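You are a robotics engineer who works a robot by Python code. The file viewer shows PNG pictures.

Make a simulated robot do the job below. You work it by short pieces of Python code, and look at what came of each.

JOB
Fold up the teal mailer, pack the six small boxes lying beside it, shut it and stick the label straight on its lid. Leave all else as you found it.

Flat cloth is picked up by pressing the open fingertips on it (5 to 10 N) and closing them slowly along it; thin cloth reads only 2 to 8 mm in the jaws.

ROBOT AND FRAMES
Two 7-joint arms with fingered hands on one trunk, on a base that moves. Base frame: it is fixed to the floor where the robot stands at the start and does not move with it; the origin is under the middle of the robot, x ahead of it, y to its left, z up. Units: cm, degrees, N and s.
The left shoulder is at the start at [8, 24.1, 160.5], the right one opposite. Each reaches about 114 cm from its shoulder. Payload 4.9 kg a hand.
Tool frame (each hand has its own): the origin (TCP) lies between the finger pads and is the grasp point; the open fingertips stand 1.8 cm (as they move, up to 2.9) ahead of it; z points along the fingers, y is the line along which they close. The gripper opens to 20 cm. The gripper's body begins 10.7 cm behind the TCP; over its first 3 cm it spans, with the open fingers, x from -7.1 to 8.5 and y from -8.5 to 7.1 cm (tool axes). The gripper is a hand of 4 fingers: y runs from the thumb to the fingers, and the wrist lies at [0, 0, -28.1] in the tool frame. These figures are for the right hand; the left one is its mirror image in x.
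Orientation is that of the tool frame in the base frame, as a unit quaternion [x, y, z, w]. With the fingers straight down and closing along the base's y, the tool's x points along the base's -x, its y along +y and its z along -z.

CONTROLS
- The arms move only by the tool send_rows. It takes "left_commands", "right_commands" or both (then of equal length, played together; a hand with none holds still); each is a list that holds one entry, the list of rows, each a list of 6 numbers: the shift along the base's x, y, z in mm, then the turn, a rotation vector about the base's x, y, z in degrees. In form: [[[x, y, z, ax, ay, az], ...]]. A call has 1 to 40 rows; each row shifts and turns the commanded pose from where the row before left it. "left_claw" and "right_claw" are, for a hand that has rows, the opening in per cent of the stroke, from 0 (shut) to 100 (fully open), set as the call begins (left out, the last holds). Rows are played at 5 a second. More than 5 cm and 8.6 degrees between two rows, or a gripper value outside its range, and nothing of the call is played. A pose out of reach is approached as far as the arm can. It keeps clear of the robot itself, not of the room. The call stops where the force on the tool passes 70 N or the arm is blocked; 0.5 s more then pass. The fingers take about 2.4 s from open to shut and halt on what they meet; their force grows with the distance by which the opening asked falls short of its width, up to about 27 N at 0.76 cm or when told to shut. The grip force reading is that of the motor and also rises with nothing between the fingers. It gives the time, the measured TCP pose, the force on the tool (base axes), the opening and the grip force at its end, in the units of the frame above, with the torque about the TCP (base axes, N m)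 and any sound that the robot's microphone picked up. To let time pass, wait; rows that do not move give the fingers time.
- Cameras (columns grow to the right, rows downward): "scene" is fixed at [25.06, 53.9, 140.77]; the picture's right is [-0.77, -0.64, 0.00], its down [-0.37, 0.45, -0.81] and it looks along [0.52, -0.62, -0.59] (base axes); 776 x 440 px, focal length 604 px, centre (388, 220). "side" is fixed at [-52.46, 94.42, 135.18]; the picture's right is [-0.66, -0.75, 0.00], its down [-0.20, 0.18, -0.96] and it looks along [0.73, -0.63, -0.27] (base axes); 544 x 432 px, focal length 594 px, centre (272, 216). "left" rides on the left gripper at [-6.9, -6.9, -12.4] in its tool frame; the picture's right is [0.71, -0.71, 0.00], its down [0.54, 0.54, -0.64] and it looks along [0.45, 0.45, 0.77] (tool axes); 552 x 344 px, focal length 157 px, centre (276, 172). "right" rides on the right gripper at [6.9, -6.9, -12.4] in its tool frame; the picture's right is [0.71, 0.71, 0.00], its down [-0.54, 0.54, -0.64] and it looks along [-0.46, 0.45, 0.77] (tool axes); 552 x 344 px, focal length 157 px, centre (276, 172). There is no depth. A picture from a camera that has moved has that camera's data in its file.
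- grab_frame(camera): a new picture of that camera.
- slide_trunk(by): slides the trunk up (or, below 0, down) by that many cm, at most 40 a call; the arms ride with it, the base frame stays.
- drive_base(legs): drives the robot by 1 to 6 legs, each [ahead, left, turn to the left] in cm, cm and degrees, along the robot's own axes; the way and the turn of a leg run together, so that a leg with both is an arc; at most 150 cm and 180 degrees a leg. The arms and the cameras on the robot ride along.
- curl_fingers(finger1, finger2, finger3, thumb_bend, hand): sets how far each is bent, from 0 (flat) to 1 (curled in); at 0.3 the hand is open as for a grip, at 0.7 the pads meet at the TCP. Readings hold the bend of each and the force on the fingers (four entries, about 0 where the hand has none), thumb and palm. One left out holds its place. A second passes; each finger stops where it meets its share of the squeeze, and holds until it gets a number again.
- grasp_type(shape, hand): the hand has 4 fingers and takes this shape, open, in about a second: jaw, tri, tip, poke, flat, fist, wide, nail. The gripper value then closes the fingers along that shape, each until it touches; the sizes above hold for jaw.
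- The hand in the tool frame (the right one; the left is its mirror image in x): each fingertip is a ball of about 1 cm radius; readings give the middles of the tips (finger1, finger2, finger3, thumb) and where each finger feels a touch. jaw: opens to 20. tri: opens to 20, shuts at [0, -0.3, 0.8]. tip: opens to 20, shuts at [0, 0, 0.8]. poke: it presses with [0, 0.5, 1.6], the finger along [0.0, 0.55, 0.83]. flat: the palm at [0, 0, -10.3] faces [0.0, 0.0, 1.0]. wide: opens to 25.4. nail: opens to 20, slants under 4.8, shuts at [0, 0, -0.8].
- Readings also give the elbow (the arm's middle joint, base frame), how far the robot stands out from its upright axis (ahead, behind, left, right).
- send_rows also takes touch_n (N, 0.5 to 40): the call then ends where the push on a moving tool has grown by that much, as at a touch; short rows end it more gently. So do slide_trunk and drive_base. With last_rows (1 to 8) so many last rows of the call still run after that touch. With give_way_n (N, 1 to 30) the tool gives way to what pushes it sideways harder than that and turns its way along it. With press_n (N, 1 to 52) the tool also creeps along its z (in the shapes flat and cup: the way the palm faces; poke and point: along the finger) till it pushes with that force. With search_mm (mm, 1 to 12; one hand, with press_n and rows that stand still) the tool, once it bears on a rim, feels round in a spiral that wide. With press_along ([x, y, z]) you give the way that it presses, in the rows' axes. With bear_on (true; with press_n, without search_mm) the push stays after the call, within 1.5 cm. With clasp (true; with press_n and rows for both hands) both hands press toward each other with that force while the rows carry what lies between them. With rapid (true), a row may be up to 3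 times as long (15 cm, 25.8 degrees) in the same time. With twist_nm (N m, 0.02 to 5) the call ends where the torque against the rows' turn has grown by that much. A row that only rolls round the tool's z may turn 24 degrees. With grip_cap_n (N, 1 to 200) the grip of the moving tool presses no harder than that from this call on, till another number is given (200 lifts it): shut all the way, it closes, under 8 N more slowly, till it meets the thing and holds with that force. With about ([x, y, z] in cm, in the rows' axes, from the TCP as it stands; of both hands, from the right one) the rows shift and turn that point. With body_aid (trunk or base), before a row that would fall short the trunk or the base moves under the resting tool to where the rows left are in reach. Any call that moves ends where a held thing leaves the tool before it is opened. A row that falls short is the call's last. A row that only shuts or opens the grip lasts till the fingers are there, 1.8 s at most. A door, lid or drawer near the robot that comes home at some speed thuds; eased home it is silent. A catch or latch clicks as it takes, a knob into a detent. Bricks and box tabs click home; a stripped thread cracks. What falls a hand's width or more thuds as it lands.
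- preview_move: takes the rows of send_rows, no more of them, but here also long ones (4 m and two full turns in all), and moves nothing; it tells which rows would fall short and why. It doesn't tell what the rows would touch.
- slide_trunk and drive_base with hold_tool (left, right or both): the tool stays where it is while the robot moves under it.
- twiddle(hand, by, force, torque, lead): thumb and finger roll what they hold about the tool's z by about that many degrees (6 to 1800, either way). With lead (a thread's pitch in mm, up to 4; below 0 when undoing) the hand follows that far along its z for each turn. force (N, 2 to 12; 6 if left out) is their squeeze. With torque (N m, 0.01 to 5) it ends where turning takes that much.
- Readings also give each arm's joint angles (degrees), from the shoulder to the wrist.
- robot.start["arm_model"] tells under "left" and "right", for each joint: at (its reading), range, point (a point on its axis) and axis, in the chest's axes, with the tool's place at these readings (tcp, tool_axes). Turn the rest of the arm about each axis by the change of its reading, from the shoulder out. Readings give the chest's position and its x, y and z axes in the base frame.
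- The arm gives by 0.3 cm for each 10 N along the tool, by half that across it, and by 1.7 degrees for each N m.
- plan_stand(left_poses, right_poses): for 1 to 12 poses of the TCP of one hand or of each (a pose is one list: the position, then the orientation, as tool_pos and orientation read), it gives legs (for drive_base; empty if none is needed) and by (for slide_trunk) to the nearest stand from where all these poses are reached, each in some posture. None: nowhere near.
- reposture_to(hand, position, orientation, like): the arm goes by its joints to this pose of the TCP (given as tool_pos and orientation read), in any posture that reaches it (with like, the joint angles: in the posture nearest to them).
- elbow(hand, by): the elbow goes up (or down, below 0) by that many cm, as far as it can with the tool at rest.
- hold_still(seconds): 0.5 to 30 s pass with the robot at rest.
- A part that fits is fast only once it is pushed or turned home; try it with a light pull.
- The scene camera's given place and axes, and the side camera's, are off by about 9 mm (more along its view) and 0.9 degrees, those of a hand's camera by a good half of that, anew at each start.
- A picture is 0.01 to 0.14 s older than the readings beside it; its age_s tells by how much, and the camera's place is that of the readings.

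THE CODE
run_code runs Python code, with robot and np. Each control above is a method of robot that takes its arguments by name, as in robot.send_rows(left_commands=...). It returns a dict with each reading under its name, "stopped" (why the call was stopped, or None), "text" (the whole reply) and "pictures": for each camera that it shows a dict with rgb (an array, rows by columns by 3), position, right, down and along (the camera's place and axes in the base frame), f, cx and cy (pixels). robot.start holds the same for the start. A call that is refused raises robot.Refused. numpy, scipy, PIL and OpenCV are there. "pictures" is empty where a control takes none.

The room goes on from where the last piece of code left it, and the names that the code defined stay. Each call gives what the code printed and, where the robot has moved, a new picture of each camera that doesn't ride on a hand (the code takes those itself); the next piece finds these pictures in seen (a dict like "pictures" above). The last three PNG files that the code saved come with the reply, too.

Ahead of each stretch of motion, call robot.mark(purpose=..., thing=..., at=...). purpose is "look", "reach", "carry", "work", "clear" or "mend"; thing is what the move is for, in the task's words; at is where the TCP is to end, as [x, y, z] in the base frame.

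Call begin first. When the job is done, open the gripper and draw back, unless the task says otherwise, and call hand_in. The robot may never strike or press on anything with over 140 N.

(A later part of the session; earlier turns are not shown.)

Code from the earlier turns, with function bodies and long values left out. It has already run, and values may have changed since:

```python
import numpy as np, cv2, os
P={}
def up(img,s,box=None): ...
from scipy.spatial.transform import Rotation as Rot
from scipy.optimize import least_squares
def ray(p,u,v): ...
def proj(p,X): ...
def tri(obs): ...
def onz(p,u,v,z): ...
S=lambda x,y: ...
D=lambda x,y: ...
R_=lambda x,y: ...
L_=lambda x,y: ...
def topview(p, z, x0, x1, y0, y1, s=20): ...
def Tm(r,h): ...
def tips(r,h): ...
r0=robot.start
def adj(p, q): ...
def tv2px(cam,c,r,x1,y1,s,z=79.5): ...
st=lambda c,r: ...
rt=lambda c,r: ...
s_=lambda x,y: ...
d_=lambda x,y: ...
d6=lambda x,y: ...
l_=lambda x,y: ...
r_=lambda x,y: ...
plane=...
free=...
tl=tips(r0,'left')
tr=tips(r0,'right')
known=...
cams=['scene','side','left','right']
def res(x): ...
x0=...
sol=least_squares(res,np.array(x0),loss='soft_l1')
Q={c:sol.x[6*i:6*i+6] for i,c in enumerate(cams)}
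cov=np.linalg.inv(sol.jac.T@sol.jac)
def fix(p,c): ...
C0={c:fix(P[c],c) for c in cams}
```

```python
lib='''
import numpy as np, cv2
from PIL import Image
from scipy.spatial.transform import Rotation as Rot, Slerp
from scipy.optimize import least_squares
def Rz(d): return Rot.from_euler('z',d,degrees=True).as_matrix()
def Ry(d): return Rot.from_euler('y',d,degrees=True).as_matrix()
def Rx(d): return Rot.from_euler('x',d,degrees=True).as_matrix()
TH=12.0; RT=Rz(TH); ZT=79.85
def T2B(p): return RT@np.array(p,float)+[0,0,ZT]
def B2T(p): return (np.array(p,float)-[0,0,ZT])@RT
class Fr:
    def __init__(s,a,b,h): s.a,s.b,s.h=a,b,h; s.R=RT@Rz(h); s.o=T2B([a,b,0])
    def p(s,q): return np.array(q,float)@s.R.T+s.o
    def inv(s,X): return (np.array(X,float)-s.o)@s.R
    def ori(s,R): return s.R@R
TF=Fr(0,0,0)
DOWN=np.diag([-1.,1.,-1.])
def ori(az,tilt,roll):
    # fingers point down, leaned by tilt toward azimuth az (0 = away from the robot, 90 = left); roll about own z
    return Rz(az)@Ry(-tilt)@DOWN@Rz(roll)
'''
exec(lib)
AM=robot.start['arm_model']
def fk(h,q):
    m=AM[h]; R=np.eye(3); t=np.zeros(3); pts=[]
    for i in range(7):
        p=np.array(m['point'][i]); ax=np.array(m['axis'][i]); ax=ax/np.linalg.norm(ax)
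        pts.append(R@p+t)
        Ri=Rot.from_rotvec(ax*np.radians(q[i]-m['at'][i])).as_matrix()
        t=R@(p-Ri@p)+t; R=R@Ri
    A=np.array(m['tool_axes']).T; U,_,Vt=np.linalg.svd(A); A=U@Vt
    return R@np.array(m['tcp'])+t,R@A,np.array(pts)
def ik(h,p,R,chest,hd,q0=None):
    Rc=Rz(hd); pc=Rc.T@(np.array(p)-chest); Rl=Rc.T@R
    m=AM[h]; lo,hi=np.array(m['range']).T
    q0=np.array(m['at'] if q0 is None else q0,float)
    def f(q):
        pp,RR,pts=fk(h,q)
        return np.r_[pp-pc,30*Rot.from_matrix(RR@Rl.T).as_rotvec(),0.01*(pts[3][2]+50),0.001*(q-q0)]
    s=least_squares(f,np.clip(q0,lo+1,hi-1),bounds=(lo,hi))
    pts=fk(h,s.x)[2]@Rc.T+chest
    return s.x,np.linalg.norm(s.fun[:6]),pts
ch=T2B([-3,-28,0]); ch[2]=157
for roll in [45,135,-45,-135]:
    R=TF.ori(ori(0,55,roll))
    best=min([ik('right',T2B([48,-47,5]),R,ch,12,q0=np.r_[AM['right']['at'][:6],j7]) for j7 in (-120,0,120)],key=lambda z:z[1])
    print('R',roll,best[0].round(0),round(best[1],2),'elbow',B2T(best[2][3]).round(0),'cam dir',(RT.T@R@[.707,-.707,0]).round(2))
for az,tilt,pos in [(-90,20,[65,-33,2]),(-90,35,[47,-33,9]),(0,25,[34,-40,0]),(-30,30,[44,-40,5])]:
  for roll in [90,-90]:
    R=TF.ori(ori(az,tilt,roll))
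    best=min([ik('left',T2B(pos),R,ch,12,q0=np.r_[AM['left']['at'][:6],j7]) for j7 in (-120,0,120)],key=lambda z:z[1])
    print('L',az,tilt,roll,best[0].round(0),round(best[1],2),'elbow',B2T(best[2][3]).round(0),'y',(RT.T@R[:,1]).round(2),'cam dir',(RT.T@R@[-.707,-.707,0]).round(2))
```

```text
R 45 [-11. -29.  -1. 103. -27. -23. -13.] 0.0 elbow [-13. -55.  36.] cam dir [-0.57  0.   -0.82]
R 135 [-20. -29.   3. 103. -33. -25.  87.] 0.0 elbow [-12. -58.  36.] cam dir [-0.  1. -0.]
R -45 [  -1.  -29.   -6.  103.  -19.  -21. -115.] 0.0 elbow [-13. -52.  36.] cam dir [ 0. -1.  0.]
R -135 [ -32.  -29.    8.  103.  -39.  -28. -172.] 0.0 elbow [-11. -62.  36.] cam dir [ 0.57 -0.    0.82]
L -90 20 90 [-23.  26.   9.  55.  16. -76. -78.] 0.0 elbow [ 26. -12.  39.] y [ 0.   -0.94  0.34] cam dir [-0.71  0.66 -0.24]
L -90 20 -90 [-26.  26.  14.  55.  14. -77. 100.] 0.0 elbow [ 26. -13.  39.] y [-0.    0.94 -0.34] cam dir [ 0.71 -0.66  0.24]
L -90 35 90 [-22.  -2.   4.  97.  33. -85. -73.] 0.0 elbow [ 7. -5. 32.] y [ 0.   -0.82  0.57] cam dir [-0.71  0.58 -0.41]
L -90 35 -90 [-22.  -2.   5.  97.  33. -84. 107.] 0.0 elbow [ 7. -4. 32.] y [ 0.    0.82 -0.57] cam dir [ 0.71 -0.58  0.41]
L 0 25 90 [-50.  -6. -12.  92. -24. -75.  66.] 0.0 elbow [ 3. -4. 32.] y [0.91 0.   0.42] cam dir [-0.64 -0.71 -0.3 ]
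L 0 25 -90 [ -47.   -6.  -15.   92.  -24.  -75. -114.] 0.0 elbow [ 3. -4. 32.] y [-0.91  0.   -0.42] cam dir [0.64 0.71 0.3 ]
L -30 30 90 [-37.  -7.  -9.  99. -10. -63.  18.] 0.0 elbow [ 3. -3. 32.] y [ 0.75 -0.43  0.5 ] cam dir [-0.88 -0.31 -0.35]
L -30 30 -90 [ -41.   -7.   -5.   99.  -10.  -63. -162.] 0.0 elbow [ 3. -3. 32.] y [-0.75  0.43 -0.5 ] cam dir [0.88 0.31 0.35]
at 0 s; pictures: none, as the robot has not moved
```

```python
lib2='''
DU,DV,HW=7.42,11.52,6.45
VE=11.3; VL=10.45; LL=14.45; LT=5.9; HS=6.55; SP=0.75; LI=6.3; UI=6.85
def panels(A,z=0.15):
    g=lambda k:A.get(k,0.0)
    out={}
    out['base']=np.array([[DU,DV,0],[DU,-DV,0],[-DU,-DV,0],[-DU,DV,0]])
    def ext(P): P=np.array(P,float); return np.c_[P,np.zeros(len(P))]
    for nm,s in (('back',1),('front',-1)):
        R=Ry(-s*g(nm)); o=np.array([s*DU,0,0])
        out[nm]=ext([[0,VE],[s*HW,VE],[s*HW,-VE],[0,-VE]])@R.T+o
        for sd,t in (('L',1),('R',-1)):
            R2=R@Rx(t*g('ear'+nm[0]+sd)); o2=o+R@[0,t*VE,0]
            out['ear'+nm[0]+sd]=ext([[s*.15,0],[s*.15,t*7.0],[s*4.5,t*7.0],[s*5.9,t*4.7],[s*6.3,0]])@R2.T+o2
        if s==1:
            R3=R@Ry(-g('lid')); o3=o+R@[HW,0,0]
            out['lid']=ext([[0,VL],[LL,VL],[LL,-VL],[0,-VL]])@R3.T+o3
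            R4=R3@Ry(-g('tuck')); o4=o3+R3@[LL,0,0]
            out['tuck']=ext([[0,10.0],[4.3,10.0],[LT,8.6],[LT,-8.6],[4.3,-10.0],[0,-10.0]])@R4.T+o4
            for sd,t in (('L',1),('R',-1)):
                R5=R3@Rx(t*g('wing'+sd)); o5=o3+R3@[0,t*VL,0]
                out['wing'+sd]=ext([[.2,0],[.7,t*1.7],[2.7,t*3.6],[5.8,t*5.4],[9,t*5.7],[12.3,t*5.7],[13.9,0]])@R5.T+o5
    for sd,t in (('L',1),('R',-1)):
        R=Rx(t*g('side'+sd)); o=np.array([0,t*DV,0])
        out['side'+sd]=ext([[DU,0],[DU,t*HS],[-DU,t*HS],[-DU,0]])@R.T+o
        R2=R@Rx(t*g('sp'+sd)); o2=o+R@[0,t*HS,0]
        out['sp'+sd]=ext([[UI,0],[UI,t*SP],[-UI,t*SP],[-UI,0]])@R2.T+o2
        R3=R2@Rx(t*g('in'+sd)); o3=o2+R2@[0,t*SP,0]
        out['in'+sd]=ext([[UI,0],[UI,t*LI],[-UI,t*LI],[-UI,0]])@R3.T+o3
    return {k:v+[0,0,z] for k,v in out.items()}
def overlay(p,polys,s=3,box=None,pts=None,col=(255,40,40),pad=25):
    allp=np.concatenate([proj(p,v) for v in polys]) if len(polys) else None
    Hh,Ww=p['rgb'].shape[:2]
    if box is None:
        box=(int(max(0,allp[:,0].min()-pad)),int(max(0,allp[:,1].min()-pad)),int(min(Ww,allp[:,0].max()+pad)),int(min(Hh,allp[:,1].max()+pad)))
    im=np.array(up(p['rgb'],s,box))
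    for v in polys:
        v=np.array(v,float)
        for i in range(len(v) if len(v)>2 else 1):
            seg=np.linspace(v[i],v[(i+1)%len(v)],12); seg=seg[((seg-p['position'])@p['along'])>1]
            if len(seg)>1:
                q=(proj(p,seg)-box[:2])*s-0.5
                cv2.polylines(im,[np.round(q*16).astype(np.int32)],False,col,1,cv2.LINE_AA,4)
    if pts is not None:
        for X in pts:
            q=(proj(p,X)-box[:2])*s-0.5
            cv2.drawMarker(im,(int(round(q[0])),int(round(q[1]))),(255,255,0),cv2.MARKER_CROSS,9,1)
    return Image.fromarray(im),box
def wpoly(F,A): return [F.p(v) for v in panels(A).values()]
'''
exec(lib2)
c=B2T([70.85,-31.6,80]); print(c)
BX=Fr(c[0],c[1],-8.0)
overlay(C0['scene'],wpoly(BX,{}),5)[0].save('a.png')
overlay(C0['right'],wpoly(BX,{}),8)[0].save('b.png')
# obstacles in table frame
sc=C0['scene']; sd=C0['side']
for nm,(p,u,v,z) in dict(trayFR=(sc,320+925/4,90+865/4,81),trayBR=(sc,320+330/4,90+675/4,81),cardBR=(sc,320+217/4,90+623/4,79.9),corner=(sc,380+85/4,395/4,79.85),tableFR=(sd,250+638/4,915/4,79.85)).items():
    print(nm,B2T(onz(p,u,v,z)).round(1))
print('card top right',B2T(tri([(sc,1131/4,60+57/4),(sd,190,158)])[0]).round(1))
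print('scene cam',B2T(sc['position']).round(1))
```

```text
[ 62.73174808 -45.64000748   0.15      ]
trayFR [ 45.2 -17.8   1.2]
trayBR [ 68.2 -17.8   1.2]
cardBR [ 74.4 -19.9   0.1]
corner [ 96.4 -73.5   0. ]
tableFR [ 43.  -72.6   0. ]
card top right [ 89.  -19.8  26.3]
scene cam [36.3 47.3 59.3]
at 0 s; pictures: a.png, b.png
```

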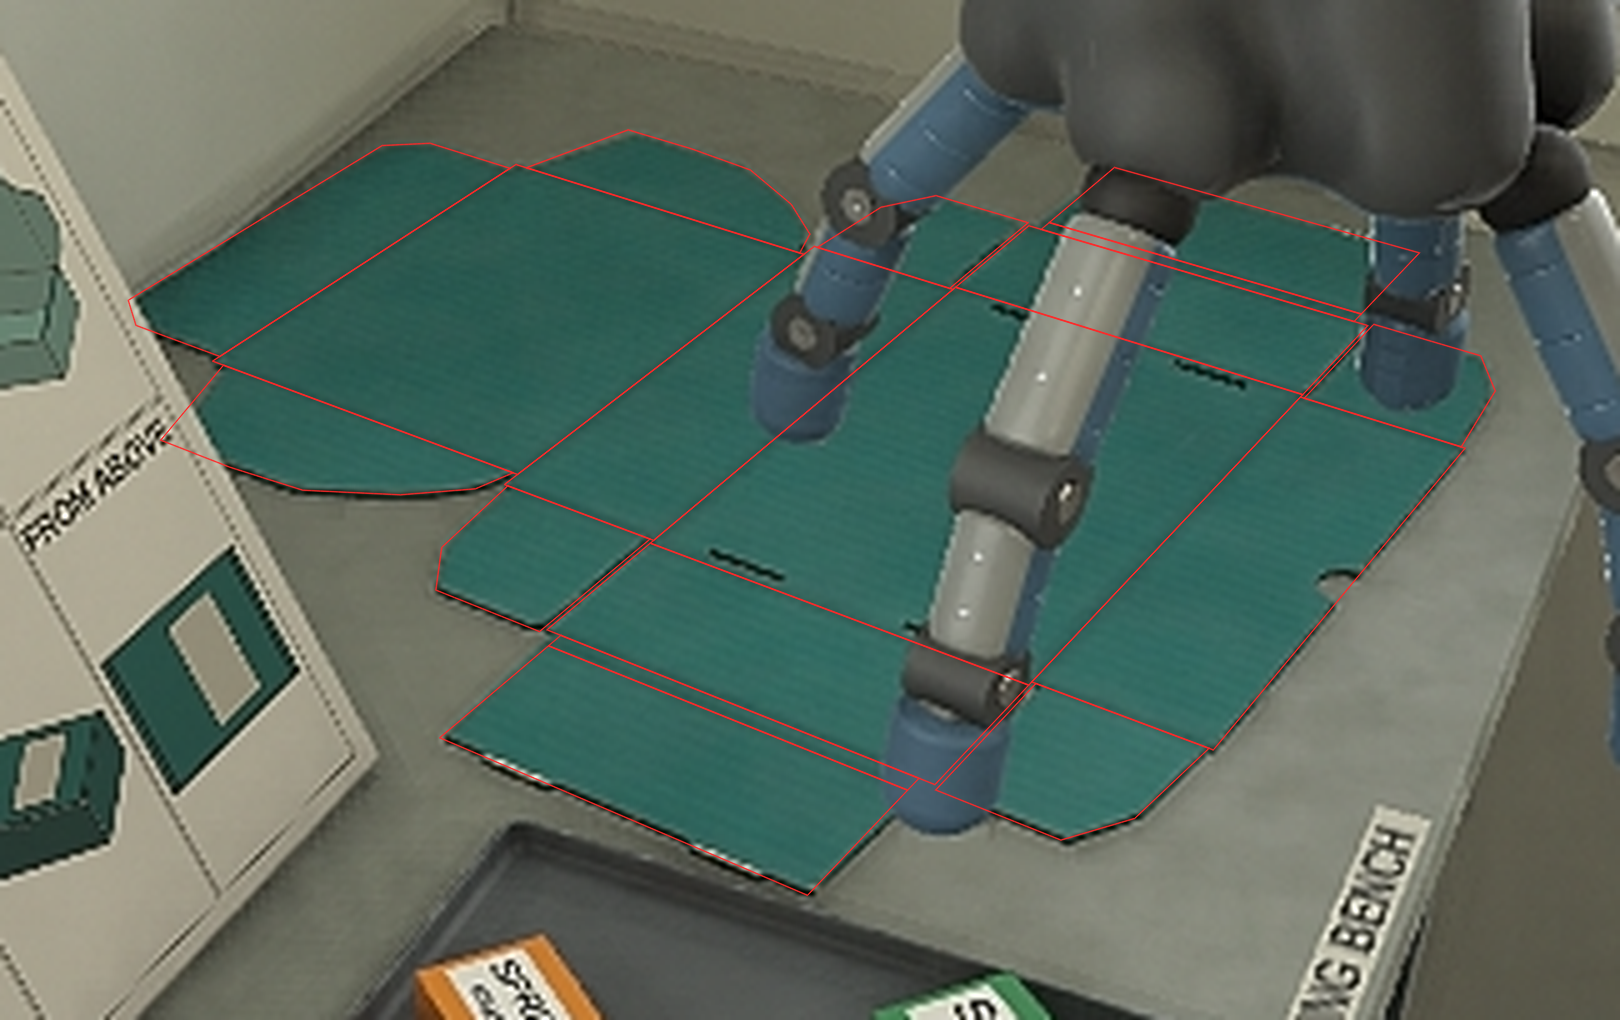

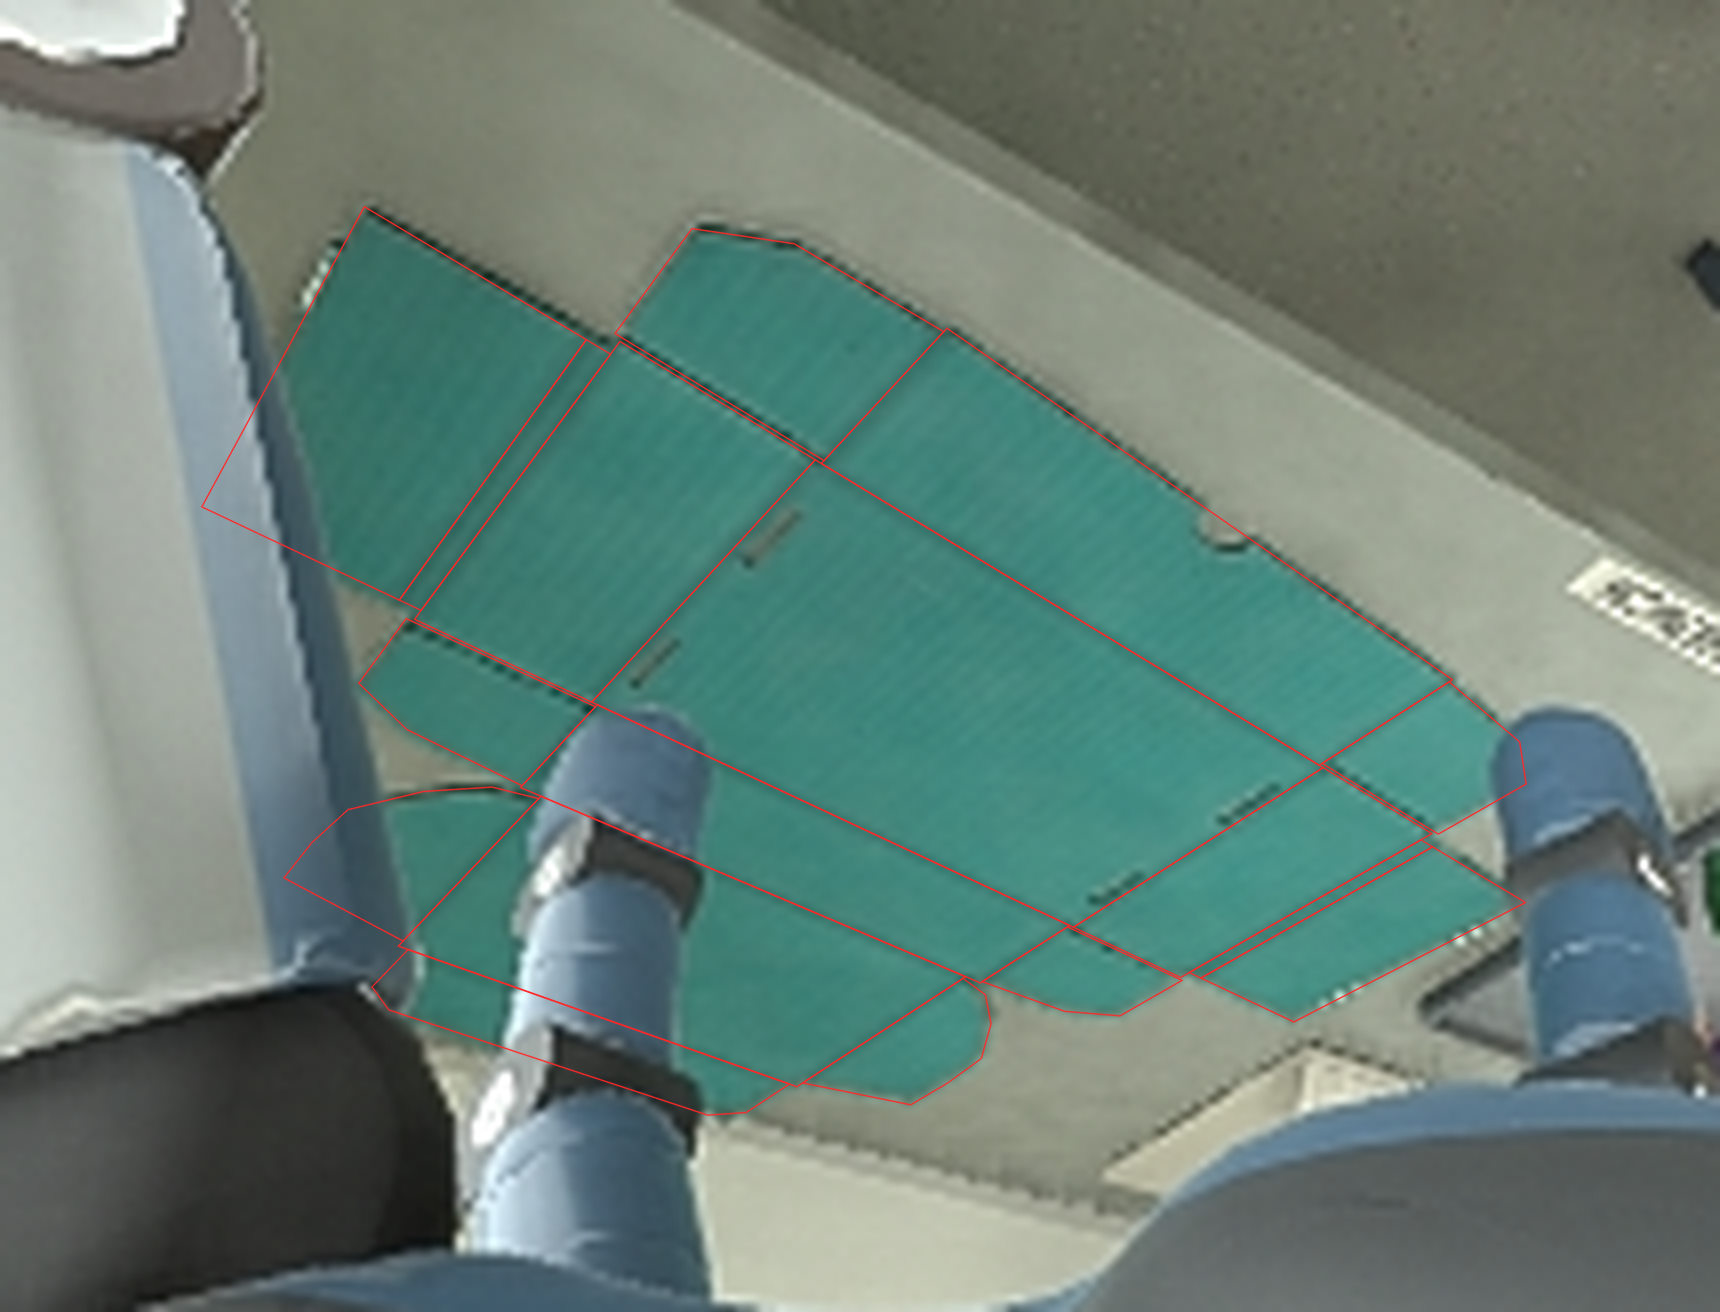

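```python
lib3='''
ST={'r':robot.start}; CMD={}
def meas(h,r=None):
    r=r or ST['r']; return np.array(r[h+'_tool_pos'],float),Rot.from_quat(r[h+'_orientation']).as_matrix()
def sync(h=None):
    for k in ([h] if h else ['left','right']): CMD[k]=meas(k)
def dense(wps,v,w,rnd):
    # wps: list of (p,R); returns function of s in [0,1] and its length in rows
    Ps=np.array([p for p,_ in wps],float); Rs=Rot.from_matrix([R for _,R in wps])
    d=np.linalg.norm(np.diff(Ps,axis=0),axis=1); a=np.degrees((Rs[1:]*Rs[:-1].inv()).magnitude())
    c=np.maximum(np.maximum(d/v,a/w),1e-4); t=np.r_[0,np.cumsum(c)]
    sl=Slerp(t,Rs)
    def f(s):
        x=s*t[-1]; h=min(rnd,x,t[-1]-x); xs=np.clip(x+np.linspace(-h,h,7),0,t[-1])
        return np.array([np.interp(xs,t,Ps[:,i]).mean() for i in range(3)]),sl(xs).mean().as_matrix()
    return f,t[-1]
def ease(n,k=2.0):
    vv=np.minimum(1,np.minimum(np.arange(n)+1,n-np.arange(n))/(k+0.5)); return np.cumsum(vv)/vv.sum(),vv.sum()
def plan(L=None,R=None,v=3.5,w=7.5,rnd=0.8,k=2.0):
    fs={h:dense([CMD[h]]+list(W),v,w,rnd) for h,W in (('left',L),('right',R)) if W}
    T=max(t for _,t in fs.values()); n=1
    while ease(n,k)[1]<T: n+=1
    s=ease(n,k)[0]; s[-1]=1
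    return {h:[f(x) for x in s] for h,(f,_) in fs.items()}
def torows(start,poses):
    rows=[];p0,R0=start
    for p,R in poses:
        rows.append([float(x) for x in np.r_[(p-p0)*10,np.degrees(Rot.from_matrix(R@R0.T).as_rotvec())]]); p0,R0=p,R
    return rows
def prev(pl):
    n=len(next(iter(pl.values()))); st=int(np.ceil(n/40))
    idx=list(range(n-1,-1,-st))[::-1]
    kw={h+'_commands':[torows(CMD[h],[ps[i] for i in idx])] for h,ps in pl.items()}
    print('preview',n,'rows:',robot.preview_move(**kw)['text'])
def tipsB(h,r=None):
    r=r or ST['r']; p,R=meas(h,r); return np.array(r[h+'_fingertips'])@R.T+p
def show(r=None,F=None,hands=('left','right')):
    r=r or ST['r']; F=F or TF
    print('t',r['clock'],'stopped',r['stopped'],'| chest',r['chest position'],[ (k,r[k]) for k in r if ('sound' in k or 'touch' in k or 'heard' in k)])
    for h in hands:
        p,R=meas(h,r)
        print(' ',h,'tcp',F.inv(p).round(2),'err',((p-CMD[h][0])@F.R).round(2),round(np.degrees(Rot.from_matrix(R@CMD[h][1].T).magnitude()),1),'F',(np.array(r[h+'_wrist_force'])@F.R).round(1),'M',(np.array(r[h+'_wrist_torque'])@F.R).round(2),'w',r[h+'_grip_width'],'ff',r[h+'_finger forces'])
        print('     tips',F.inv(tipsB(h,r)).round(1).tolist(),'q',np.round(r[h+'_joint angles']).astype(int).tolist(),'elbowT',B2T(r[h+'_elbow']).round(0))
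def extra(r):
    keys=set(robot.start.keys())
    return [l for l in r['text'].split('\\n') if l.split(':')[0] not in keys]
def run(pl,hold=0,lc=None,rc=None,**kw):
    pl={h:list(ps)+[ps[-1]]*hold for h,ps in pl.items()}
    n=len(next(iter(pl.values())))
    for i in range(0,n,40):
        a=dict(kw)
        for h,ps in pl.items():
            a[h+'_commands']=[torows(CMD[h],ps[i:i+40])]
        if lc is not None and i==0: a['left_claw']=lc
        if rc is not None and i==0: a['right_claw']=rc
        r=robot.send_rows(**a); ST['r']=r
        e=extra(r)
        if e: print('  >>',e)
        if r['stopped']:
            for h in pl: sync(h)
            break
        for h,ps in pl.items(): CMD[h]=ps[min(i+40,n)-1]
    return r
def do(r,resync=True):
    ST['r']=r
    e=extra(r)
    if e: print('  >>',e)
    if resync: sync()
    return r
def cam(c): return fix(robot.grab_frame(camera=c)['pictures'][c],c)
def at(F,q,R,off=(0,0,0)):
    # pose that puts the tool point off at q (frame F) with orientation R (frame F)
    RR=F.ori(R); return F.p(q)-RR@np.array(off,float),RR
def mark(purpose,thing,pose): robot.mark(purpose=purpose,thing=thing,at=[float(x) for x in np.round(pose[0],1)])
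'''
exec(lib3); sync()
stand=T2B([-7,-28,0]); stand[2]=0
def before(pose,dz=12):
    p,R=pose; return RT.T@(p-stand)+[0.28,-0.19,dz],RT.T@R
TIP2=np.array([3,3,1.9])   # middle of finger1 and finger2 at half opening (right hand)
Rhov=at(BX,[-6.3,0,5],ori(0,55,-45),TIP2)
Lhov=at(TF,[62,-22,14],ori(-80,50,-45))
print('cam dir L',(RT.T@Lhov[1]@[-.707,-.707,0]).round(2))
pl=plan(L=[before(Lhov)],R=[before(Rhov)])
prev(pl)
for h in pl:
    q=ST['r'][h+'_joint angles']
    for p,R in pl[h][::3]+pl[h][-1:]:
        q,e,pts=ik(h,p,R,np.array(ST['r']['chest position']),0,q); print(h,p.round(0),q.round(0),round(e,2),pts[3].round(0),pts[5].round(0))
```

```text
cam dir L [ 0.11 -0.63  0.77]
preview 12 rows: every row is in reach
left fingertips at the last pose, as now bent (base frame): [[77.9, 1.7, 111.4], [76.1, 11.6, 99.4], [60.8, 8.9, 99.4], [62.5, -1.0, 111.4]]
right fingertips at the last pose, as now bent (base frame): [[59.8, -24.0, 94.7], [62.0, -8.8, 94.7], [70.7, -10.0, 107.3], [68.5, -25.3, 107.4]]
left [ 50.  -2. 101.] [ -30.    7.   -1.  106.    1. -112.  120.] 0.0 [ 16.  19. 117.] [ 50.  -1. 129.]
left [ 56.   0. 103.] [ -24.    6.    3.  108.   11. -103.  104.] 0.0 [ 16.  21. 116.] [ 53.   7. 130.]
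left [ 61.   3. 104.] [-17.   8.   8. 104.  26. -97.  85.] 0.0 [ 18.  22. 117.] [ 57.  16. 128.]
left [ 67.   5. 105.] [ -9.  13.  10.  93.  41. -95.  66.] 0.0 [ 22.  23. 118.] [ 63.  24. 125.]
left [ 69.   6. 106.] [ -4.  16.   9.  86.  47. -95.  58.] 0.0 [ 25.  24. 119.] [ 66.  27. 124.]
right [ 49. -47.  98.] [  15.    2.   14.  108.   -0. -108. -121.] 0.0 [ 13. -27. 116.] [ 48. -46. 126.]
right [ 53. -38.  99.] [   9.   -7.    7.  117.   -1.  -93. -117.] 0.0 [  7. -24. 116.] [ 45. -35. 126.]
right [ 58. -29. 100.] [   3.  -12.   -1.  119.   -8.  -74. -113.] 0.0 [  2. -24. 116.] [ 43. -25. 124.]
right [ 63. -21. 101.] [  -4.  -14.   -6.  114.  -20.  -55. -108.] 0.0 [  1. -24. 116.] [ 42. -17. 119.]
right [ 65. -17. 101.] [  -7.  -13.   -8.  111.  -27.  -48. -104.] 0.0 [  2. -24. 116.] [ 42. -14. 118.]
at 0 s; pictures: scene, side
```

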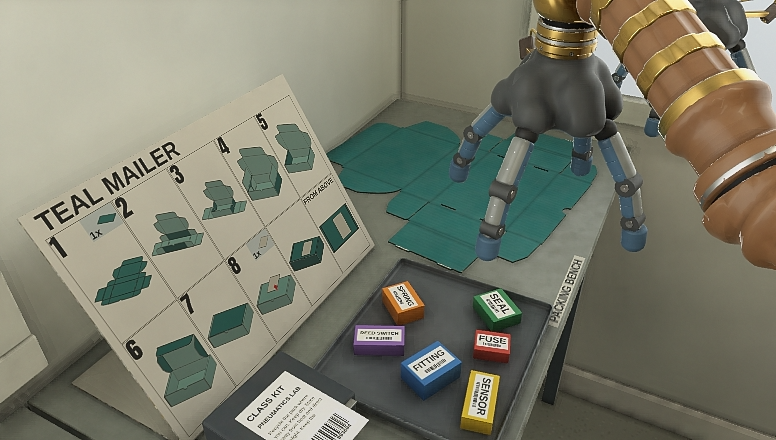

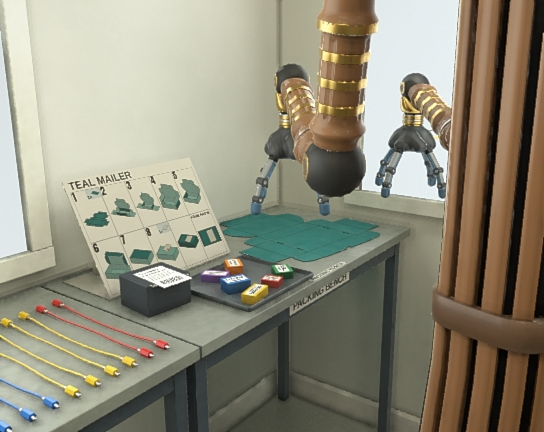

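```python
mark('reach','teal mailer',Rhov)
r=run(pl,lc=0,rc=50); show()
print(r['text'])
```

```text
>> ["left joints allow a turn about the tool's z of: [230.0, -120.0]", "right joints allow a turn about the tool's z of: [130.0, -70.0]"]
t 3.6 stopped None | chest [0.44, -0.05, 160.51] []
  left tcp [68.87 -8.56 26.08] err [-0.11  0.17  0.08] 0.3 F [0.6 0.2 0.6] M [0.   0.02 0.01] w 10.94 ff [0.0, 0.0, 0.0, 0.1, 0.1, 0.1]
     tips [[73.2, -12.2, 29.0], [73.3, -6.5, 22.3], [64.6, -6.2, 22.2], [64.0, -12.1, 29.2]] q [-8, 16, 14, 88, 46, -96, 58] elbowT [28. 18. 39.]
  right tcp [ 59.66 -30.    21.66] err [-0.02  0.14  0.09] 0.4 F [-0.2 -0.4 -0.1] M [0. 0. 0.] w 9.96 ff [0.0, 0.1, 0.0, 0.0, 0.0, 0.0]
     tips [[56.5, -33.4, 17.7], [59.5, -25.4, 17.7], [63.9, -27.0, 24.7], [61.1, -35.0, 24.8]] q [-6, -14, -9, 111, -28, -47, -104] elbowT [ -4. -24.  36.]
clock: 3.6
left_tool_pos: [69.14, 5.95, 105.93]
left_orientation: [0.271, 0.865, -0.375, 0.197]
left_wrist_force: [0.6, 0.3, 0.6]
left_wrist_torque: [0.0, 0.02, 0.01]
left_grip_width: 10.94
left_grasp_force: 0.0
left_shape: jaw
left_bend: [0.49, 0.49, 0.49, 0.47]
left_finger forces: [0.0, 0.0, 0.0, 0.1, 0.1, 0.1]
left_fingertips: [[-6.29, -0.02, 0.83], [-0.01, 6.12, 0.79], [6.17, 0.0, 0.79], [0.0, -6.71, 0.83]]
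left_joint angles: [-8.4, 16.0, 14.5, 87.9, 46.3, -95.6, 57.5]
left_elbow: [24.02, 23.03, 118.55]
right_tool_pos: [64.59, -16.94, 101.51]
right_orientation: [-0.28, 0.84, -0.208, 0.416]
right_wrist_force: [-0.1, -0.4, -0.1]
right_wrist_torque: [0.0, 0.0, 0.0]
right_grip_width: 9.96
right_grasp_force: 0.0
right_shape: jaw
right_bend: [0.5, 0.5, 0.5, 0.5]
right_finger forces: [0.0, 0.1, 0.0, 0.0, 0.0, 0.0]
right_fingertips: [[6.04, -0.02, 0.78], [-0.03, 6.02, 0.81], [-5.99, 0.03, 0.75], [-0.05, -6.02, 0.77]]
right_joint angles: [-6.4, -13.6, -8.7, 111.4, -27.6, -47.4, -103.8]
right_elbow: [1.23, -24.61, 116.24]
left joints allow a turn about the tool's z of: [230.0, -120.0]
right joints allow a turn about the tool's z of: [130.0, -70.0]
trunk travel left (down, up): [-62.3, 21.7]
robot x, y, heading: [0.28, -0.19, -0.1]
stands out: [77.2, 30.0, 33.3, 32.7]
chest position: [0.44, -0.05, 160.51]
chest axes: [[1.0, 0.0, -0.0029], [0.0, 1.0, -0.0001], [0.0029, 0.0001, 1.0]]
at 4 s; pictures: scene, side
```

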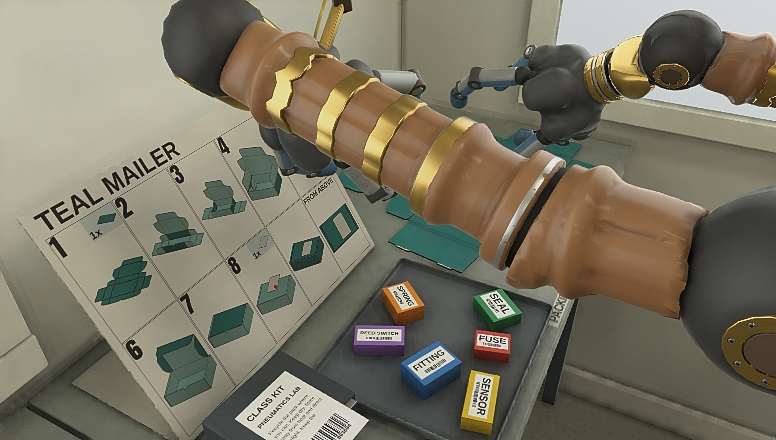

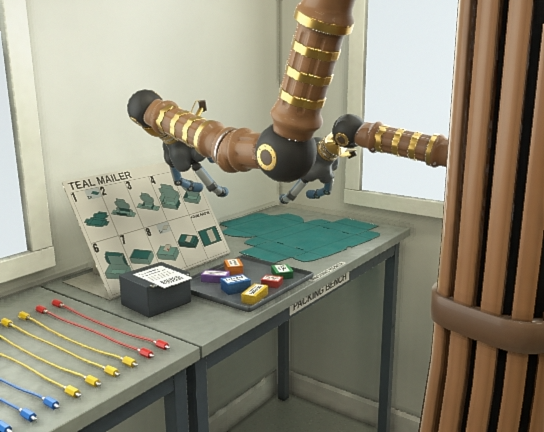

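```python
rr=robot.grab_frame(camera='left'); print(rr['text'][:1500])
Pl=cam('left');Pr=cam('right');Ps=cam('scene');Pd=cam('side')
up(Pl['rgb'],3).save('a.png'); up(Pr['rgb'],3).save('b.png')
im=Image.new('RGB',(1500,1500)); im.paste(up(Ps['rgb'],4,(300,0,675,200)),(0,0)); im.paste(up(Pd['rgb'],6,(120,90,370,206)),(0,800)); im.save('c.png')
```

```text
taken
at 7 s; pictures: a.png, b.png, c.png
```

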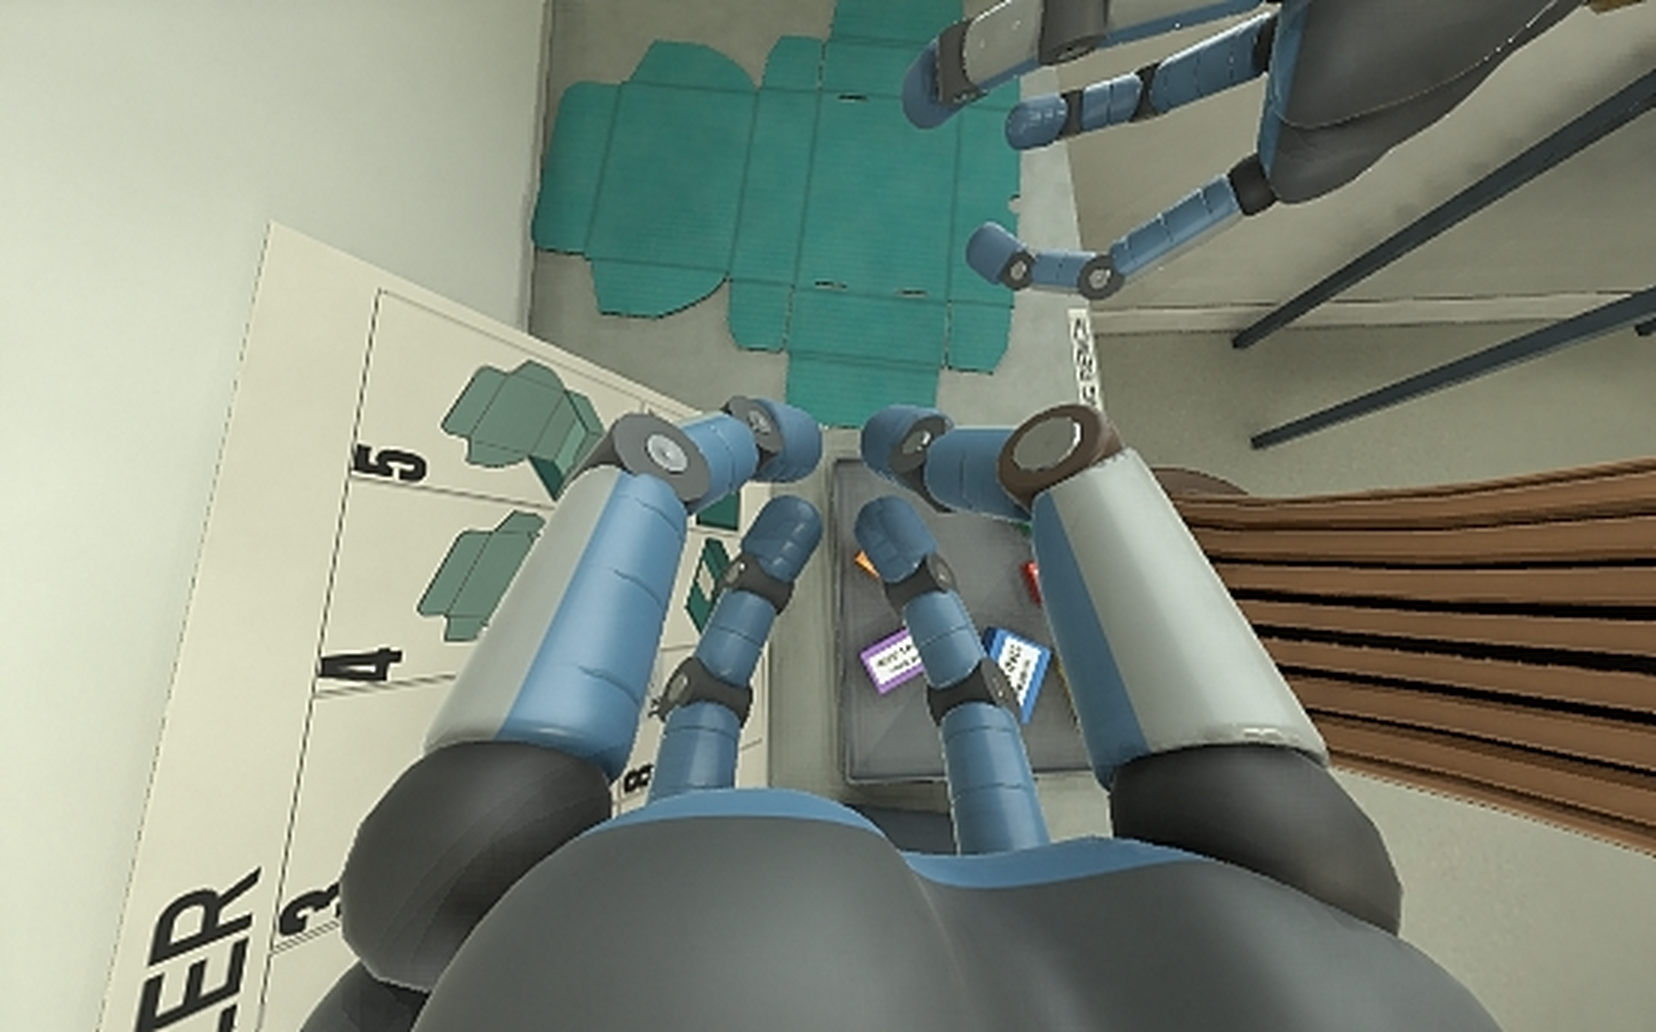

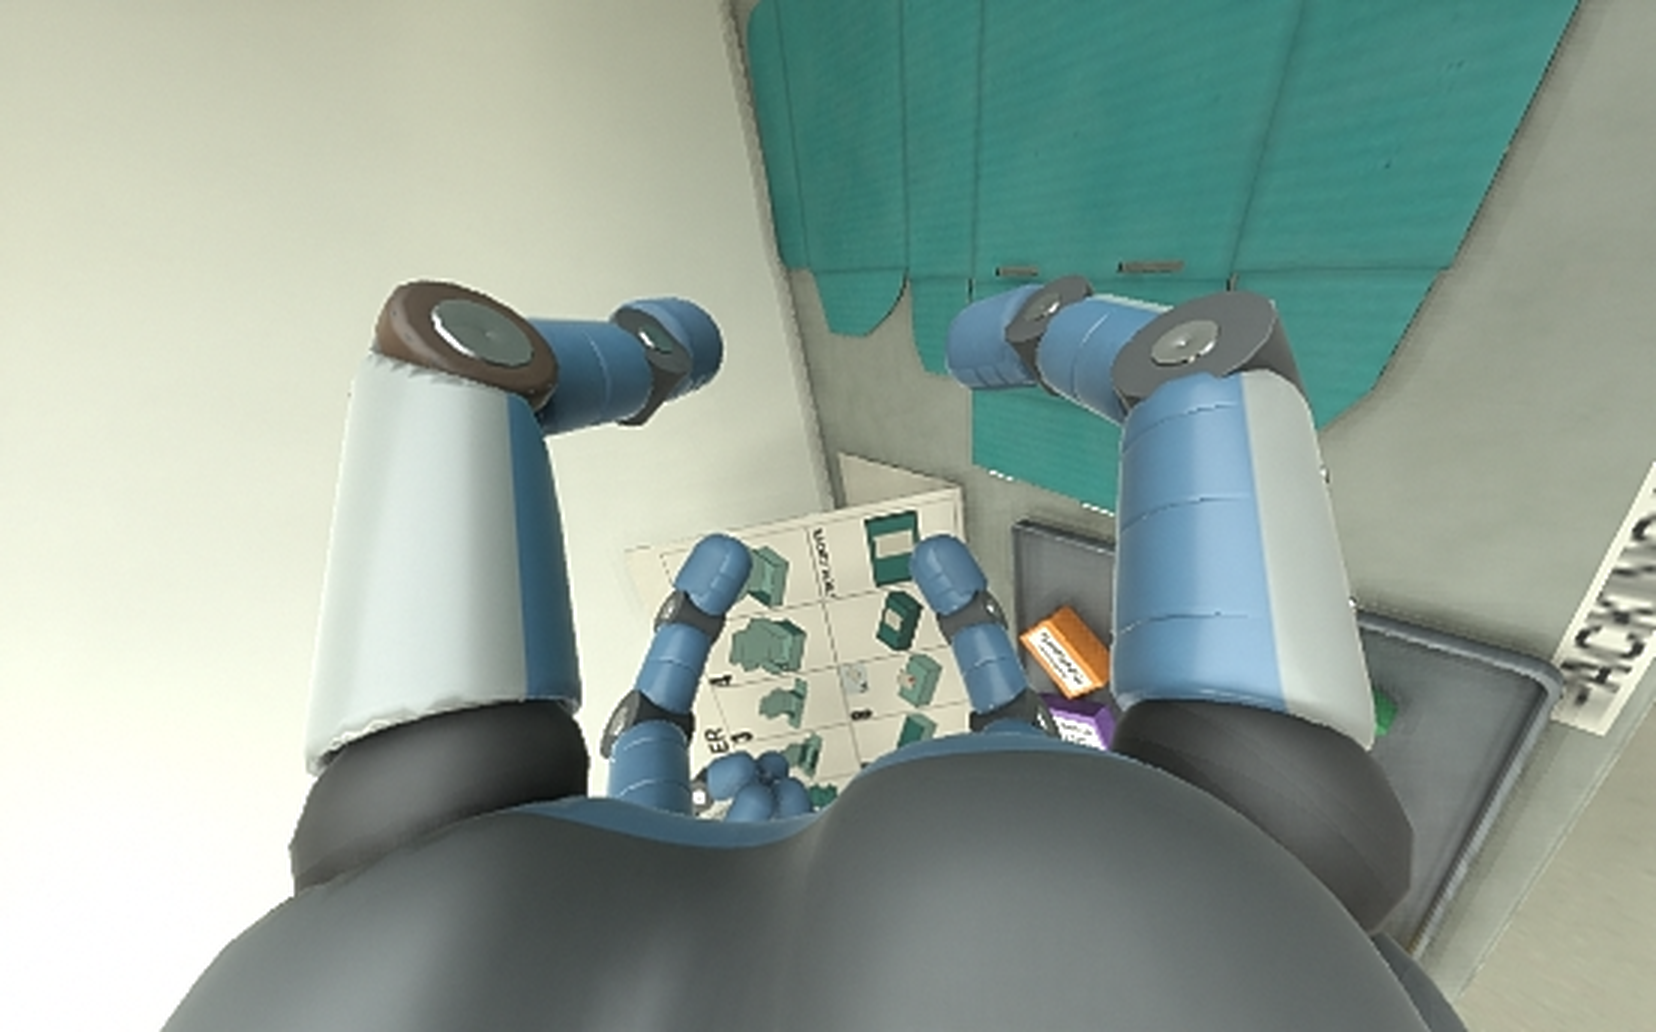

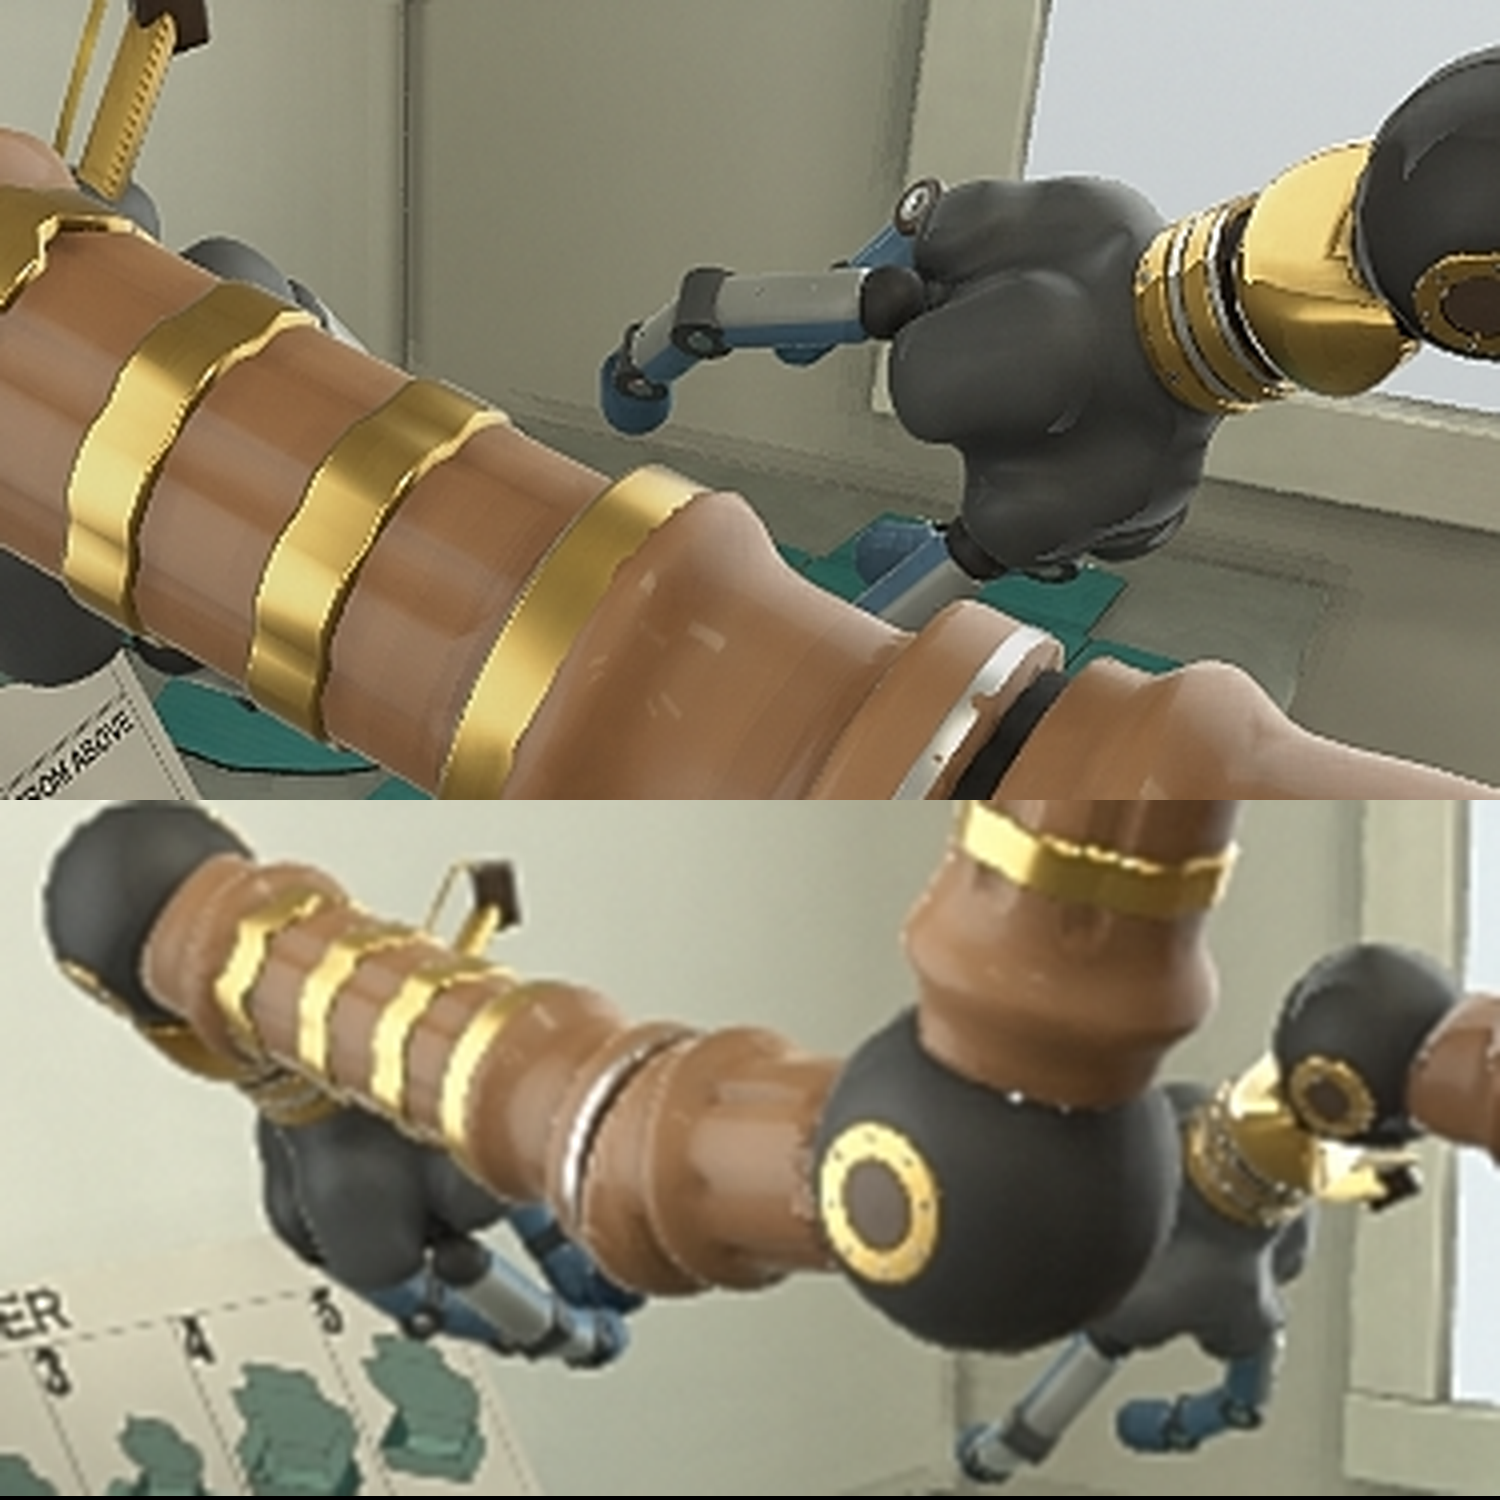

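```python
def toolcam(p,h,r):
    pos,R=meas(h,r); o=dict(p)
    o['position']=R.T@(p['position']-pos)
    for k in ('right','down','along'): o[k]=R.T@p[k]
    return o
def hit(p,u,v,ax,val):
    d=ray(p,u/3,v/3); return (p['position']+d*(val-p['position'][ax])/d[ax]).round(2)
c0=toolcam(C0['right'],'right',robot.start); c1=toolcam(Pr,'right',ST['r']); c2=toolcam(Pl,'left',ST['r'])
for off in (1.1,1.3):
    print(off,'open  thumb',hit(c0,435,313,0,off),hit(c0,478,193,0,off),'f1',hit(c0,1258,317,1,-off),hit(c0,1192,202,1,-off))
    print('half  thumb',hit(c1,484,333,0,off),hit(c1,655,338,0,off),'f1',hit(c1,1185,342,1,-off),hit(c1,1043,305,1,-off))
    print('shut  thumb',hit(c2,1048,443,0,-off),hit(c2,915,436,0,-off),'f1',hit(c2,666,452,1,-off),hit(c2,762,422,1,-off))
print('tips half',proj(c1,np.array(ST['r']['right_fingertips'])).round(1)*3)
overlay(Pl,wpoly(BX,{}),6)[0].save('a.png')
```

```text
1.1 open  thumb [ 1.1  -9.12 -5.33] [  1.1  -10.61  -1.49] f1 [ 9.3  -1.1  -5.87] [10.54 -1.1  -2.14]
half  thumb [ 1.1  -8.67 -4.8 ] [ 1.1  -6.79 -1.25] f1 [ 8.64 -1.1  -5.08] [ 7.79 -1.1  -1.19]
shut  thumb [-1.1  -6.33 -4.57] [-1.1  -3.75 -1.18] f1 [-6.13 -1.1  -4.59] [-4.25 -1.1  -1.01]
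1.3 open  thumb [ 1.3  -9.03 -5.59] [  1.3  -10.47  -1.88] f1 [ 9.2  -1.3  -6.11] [10.39 -1.3  -2.52]
half  thumb [ 1.3  -8.6  -5.07] [ 1.3  -6.78 -1.64] f1 [ 8.57 -1.3  -5.34] [ 7.75 -1.3  -1.58]
shut  thumb [-1.3  -6.34 -4.82] [-1.3  -3.85 -1.54] f1 [-6.17 -1.3  -4.87] [-4.36 -1.3  -1.41]
tips half [[980.4 358.8]
 [934.5 568.5]
 [722.4 569.4]
 [676.5 360.9]]
at 7 s; pictures: a.png
```

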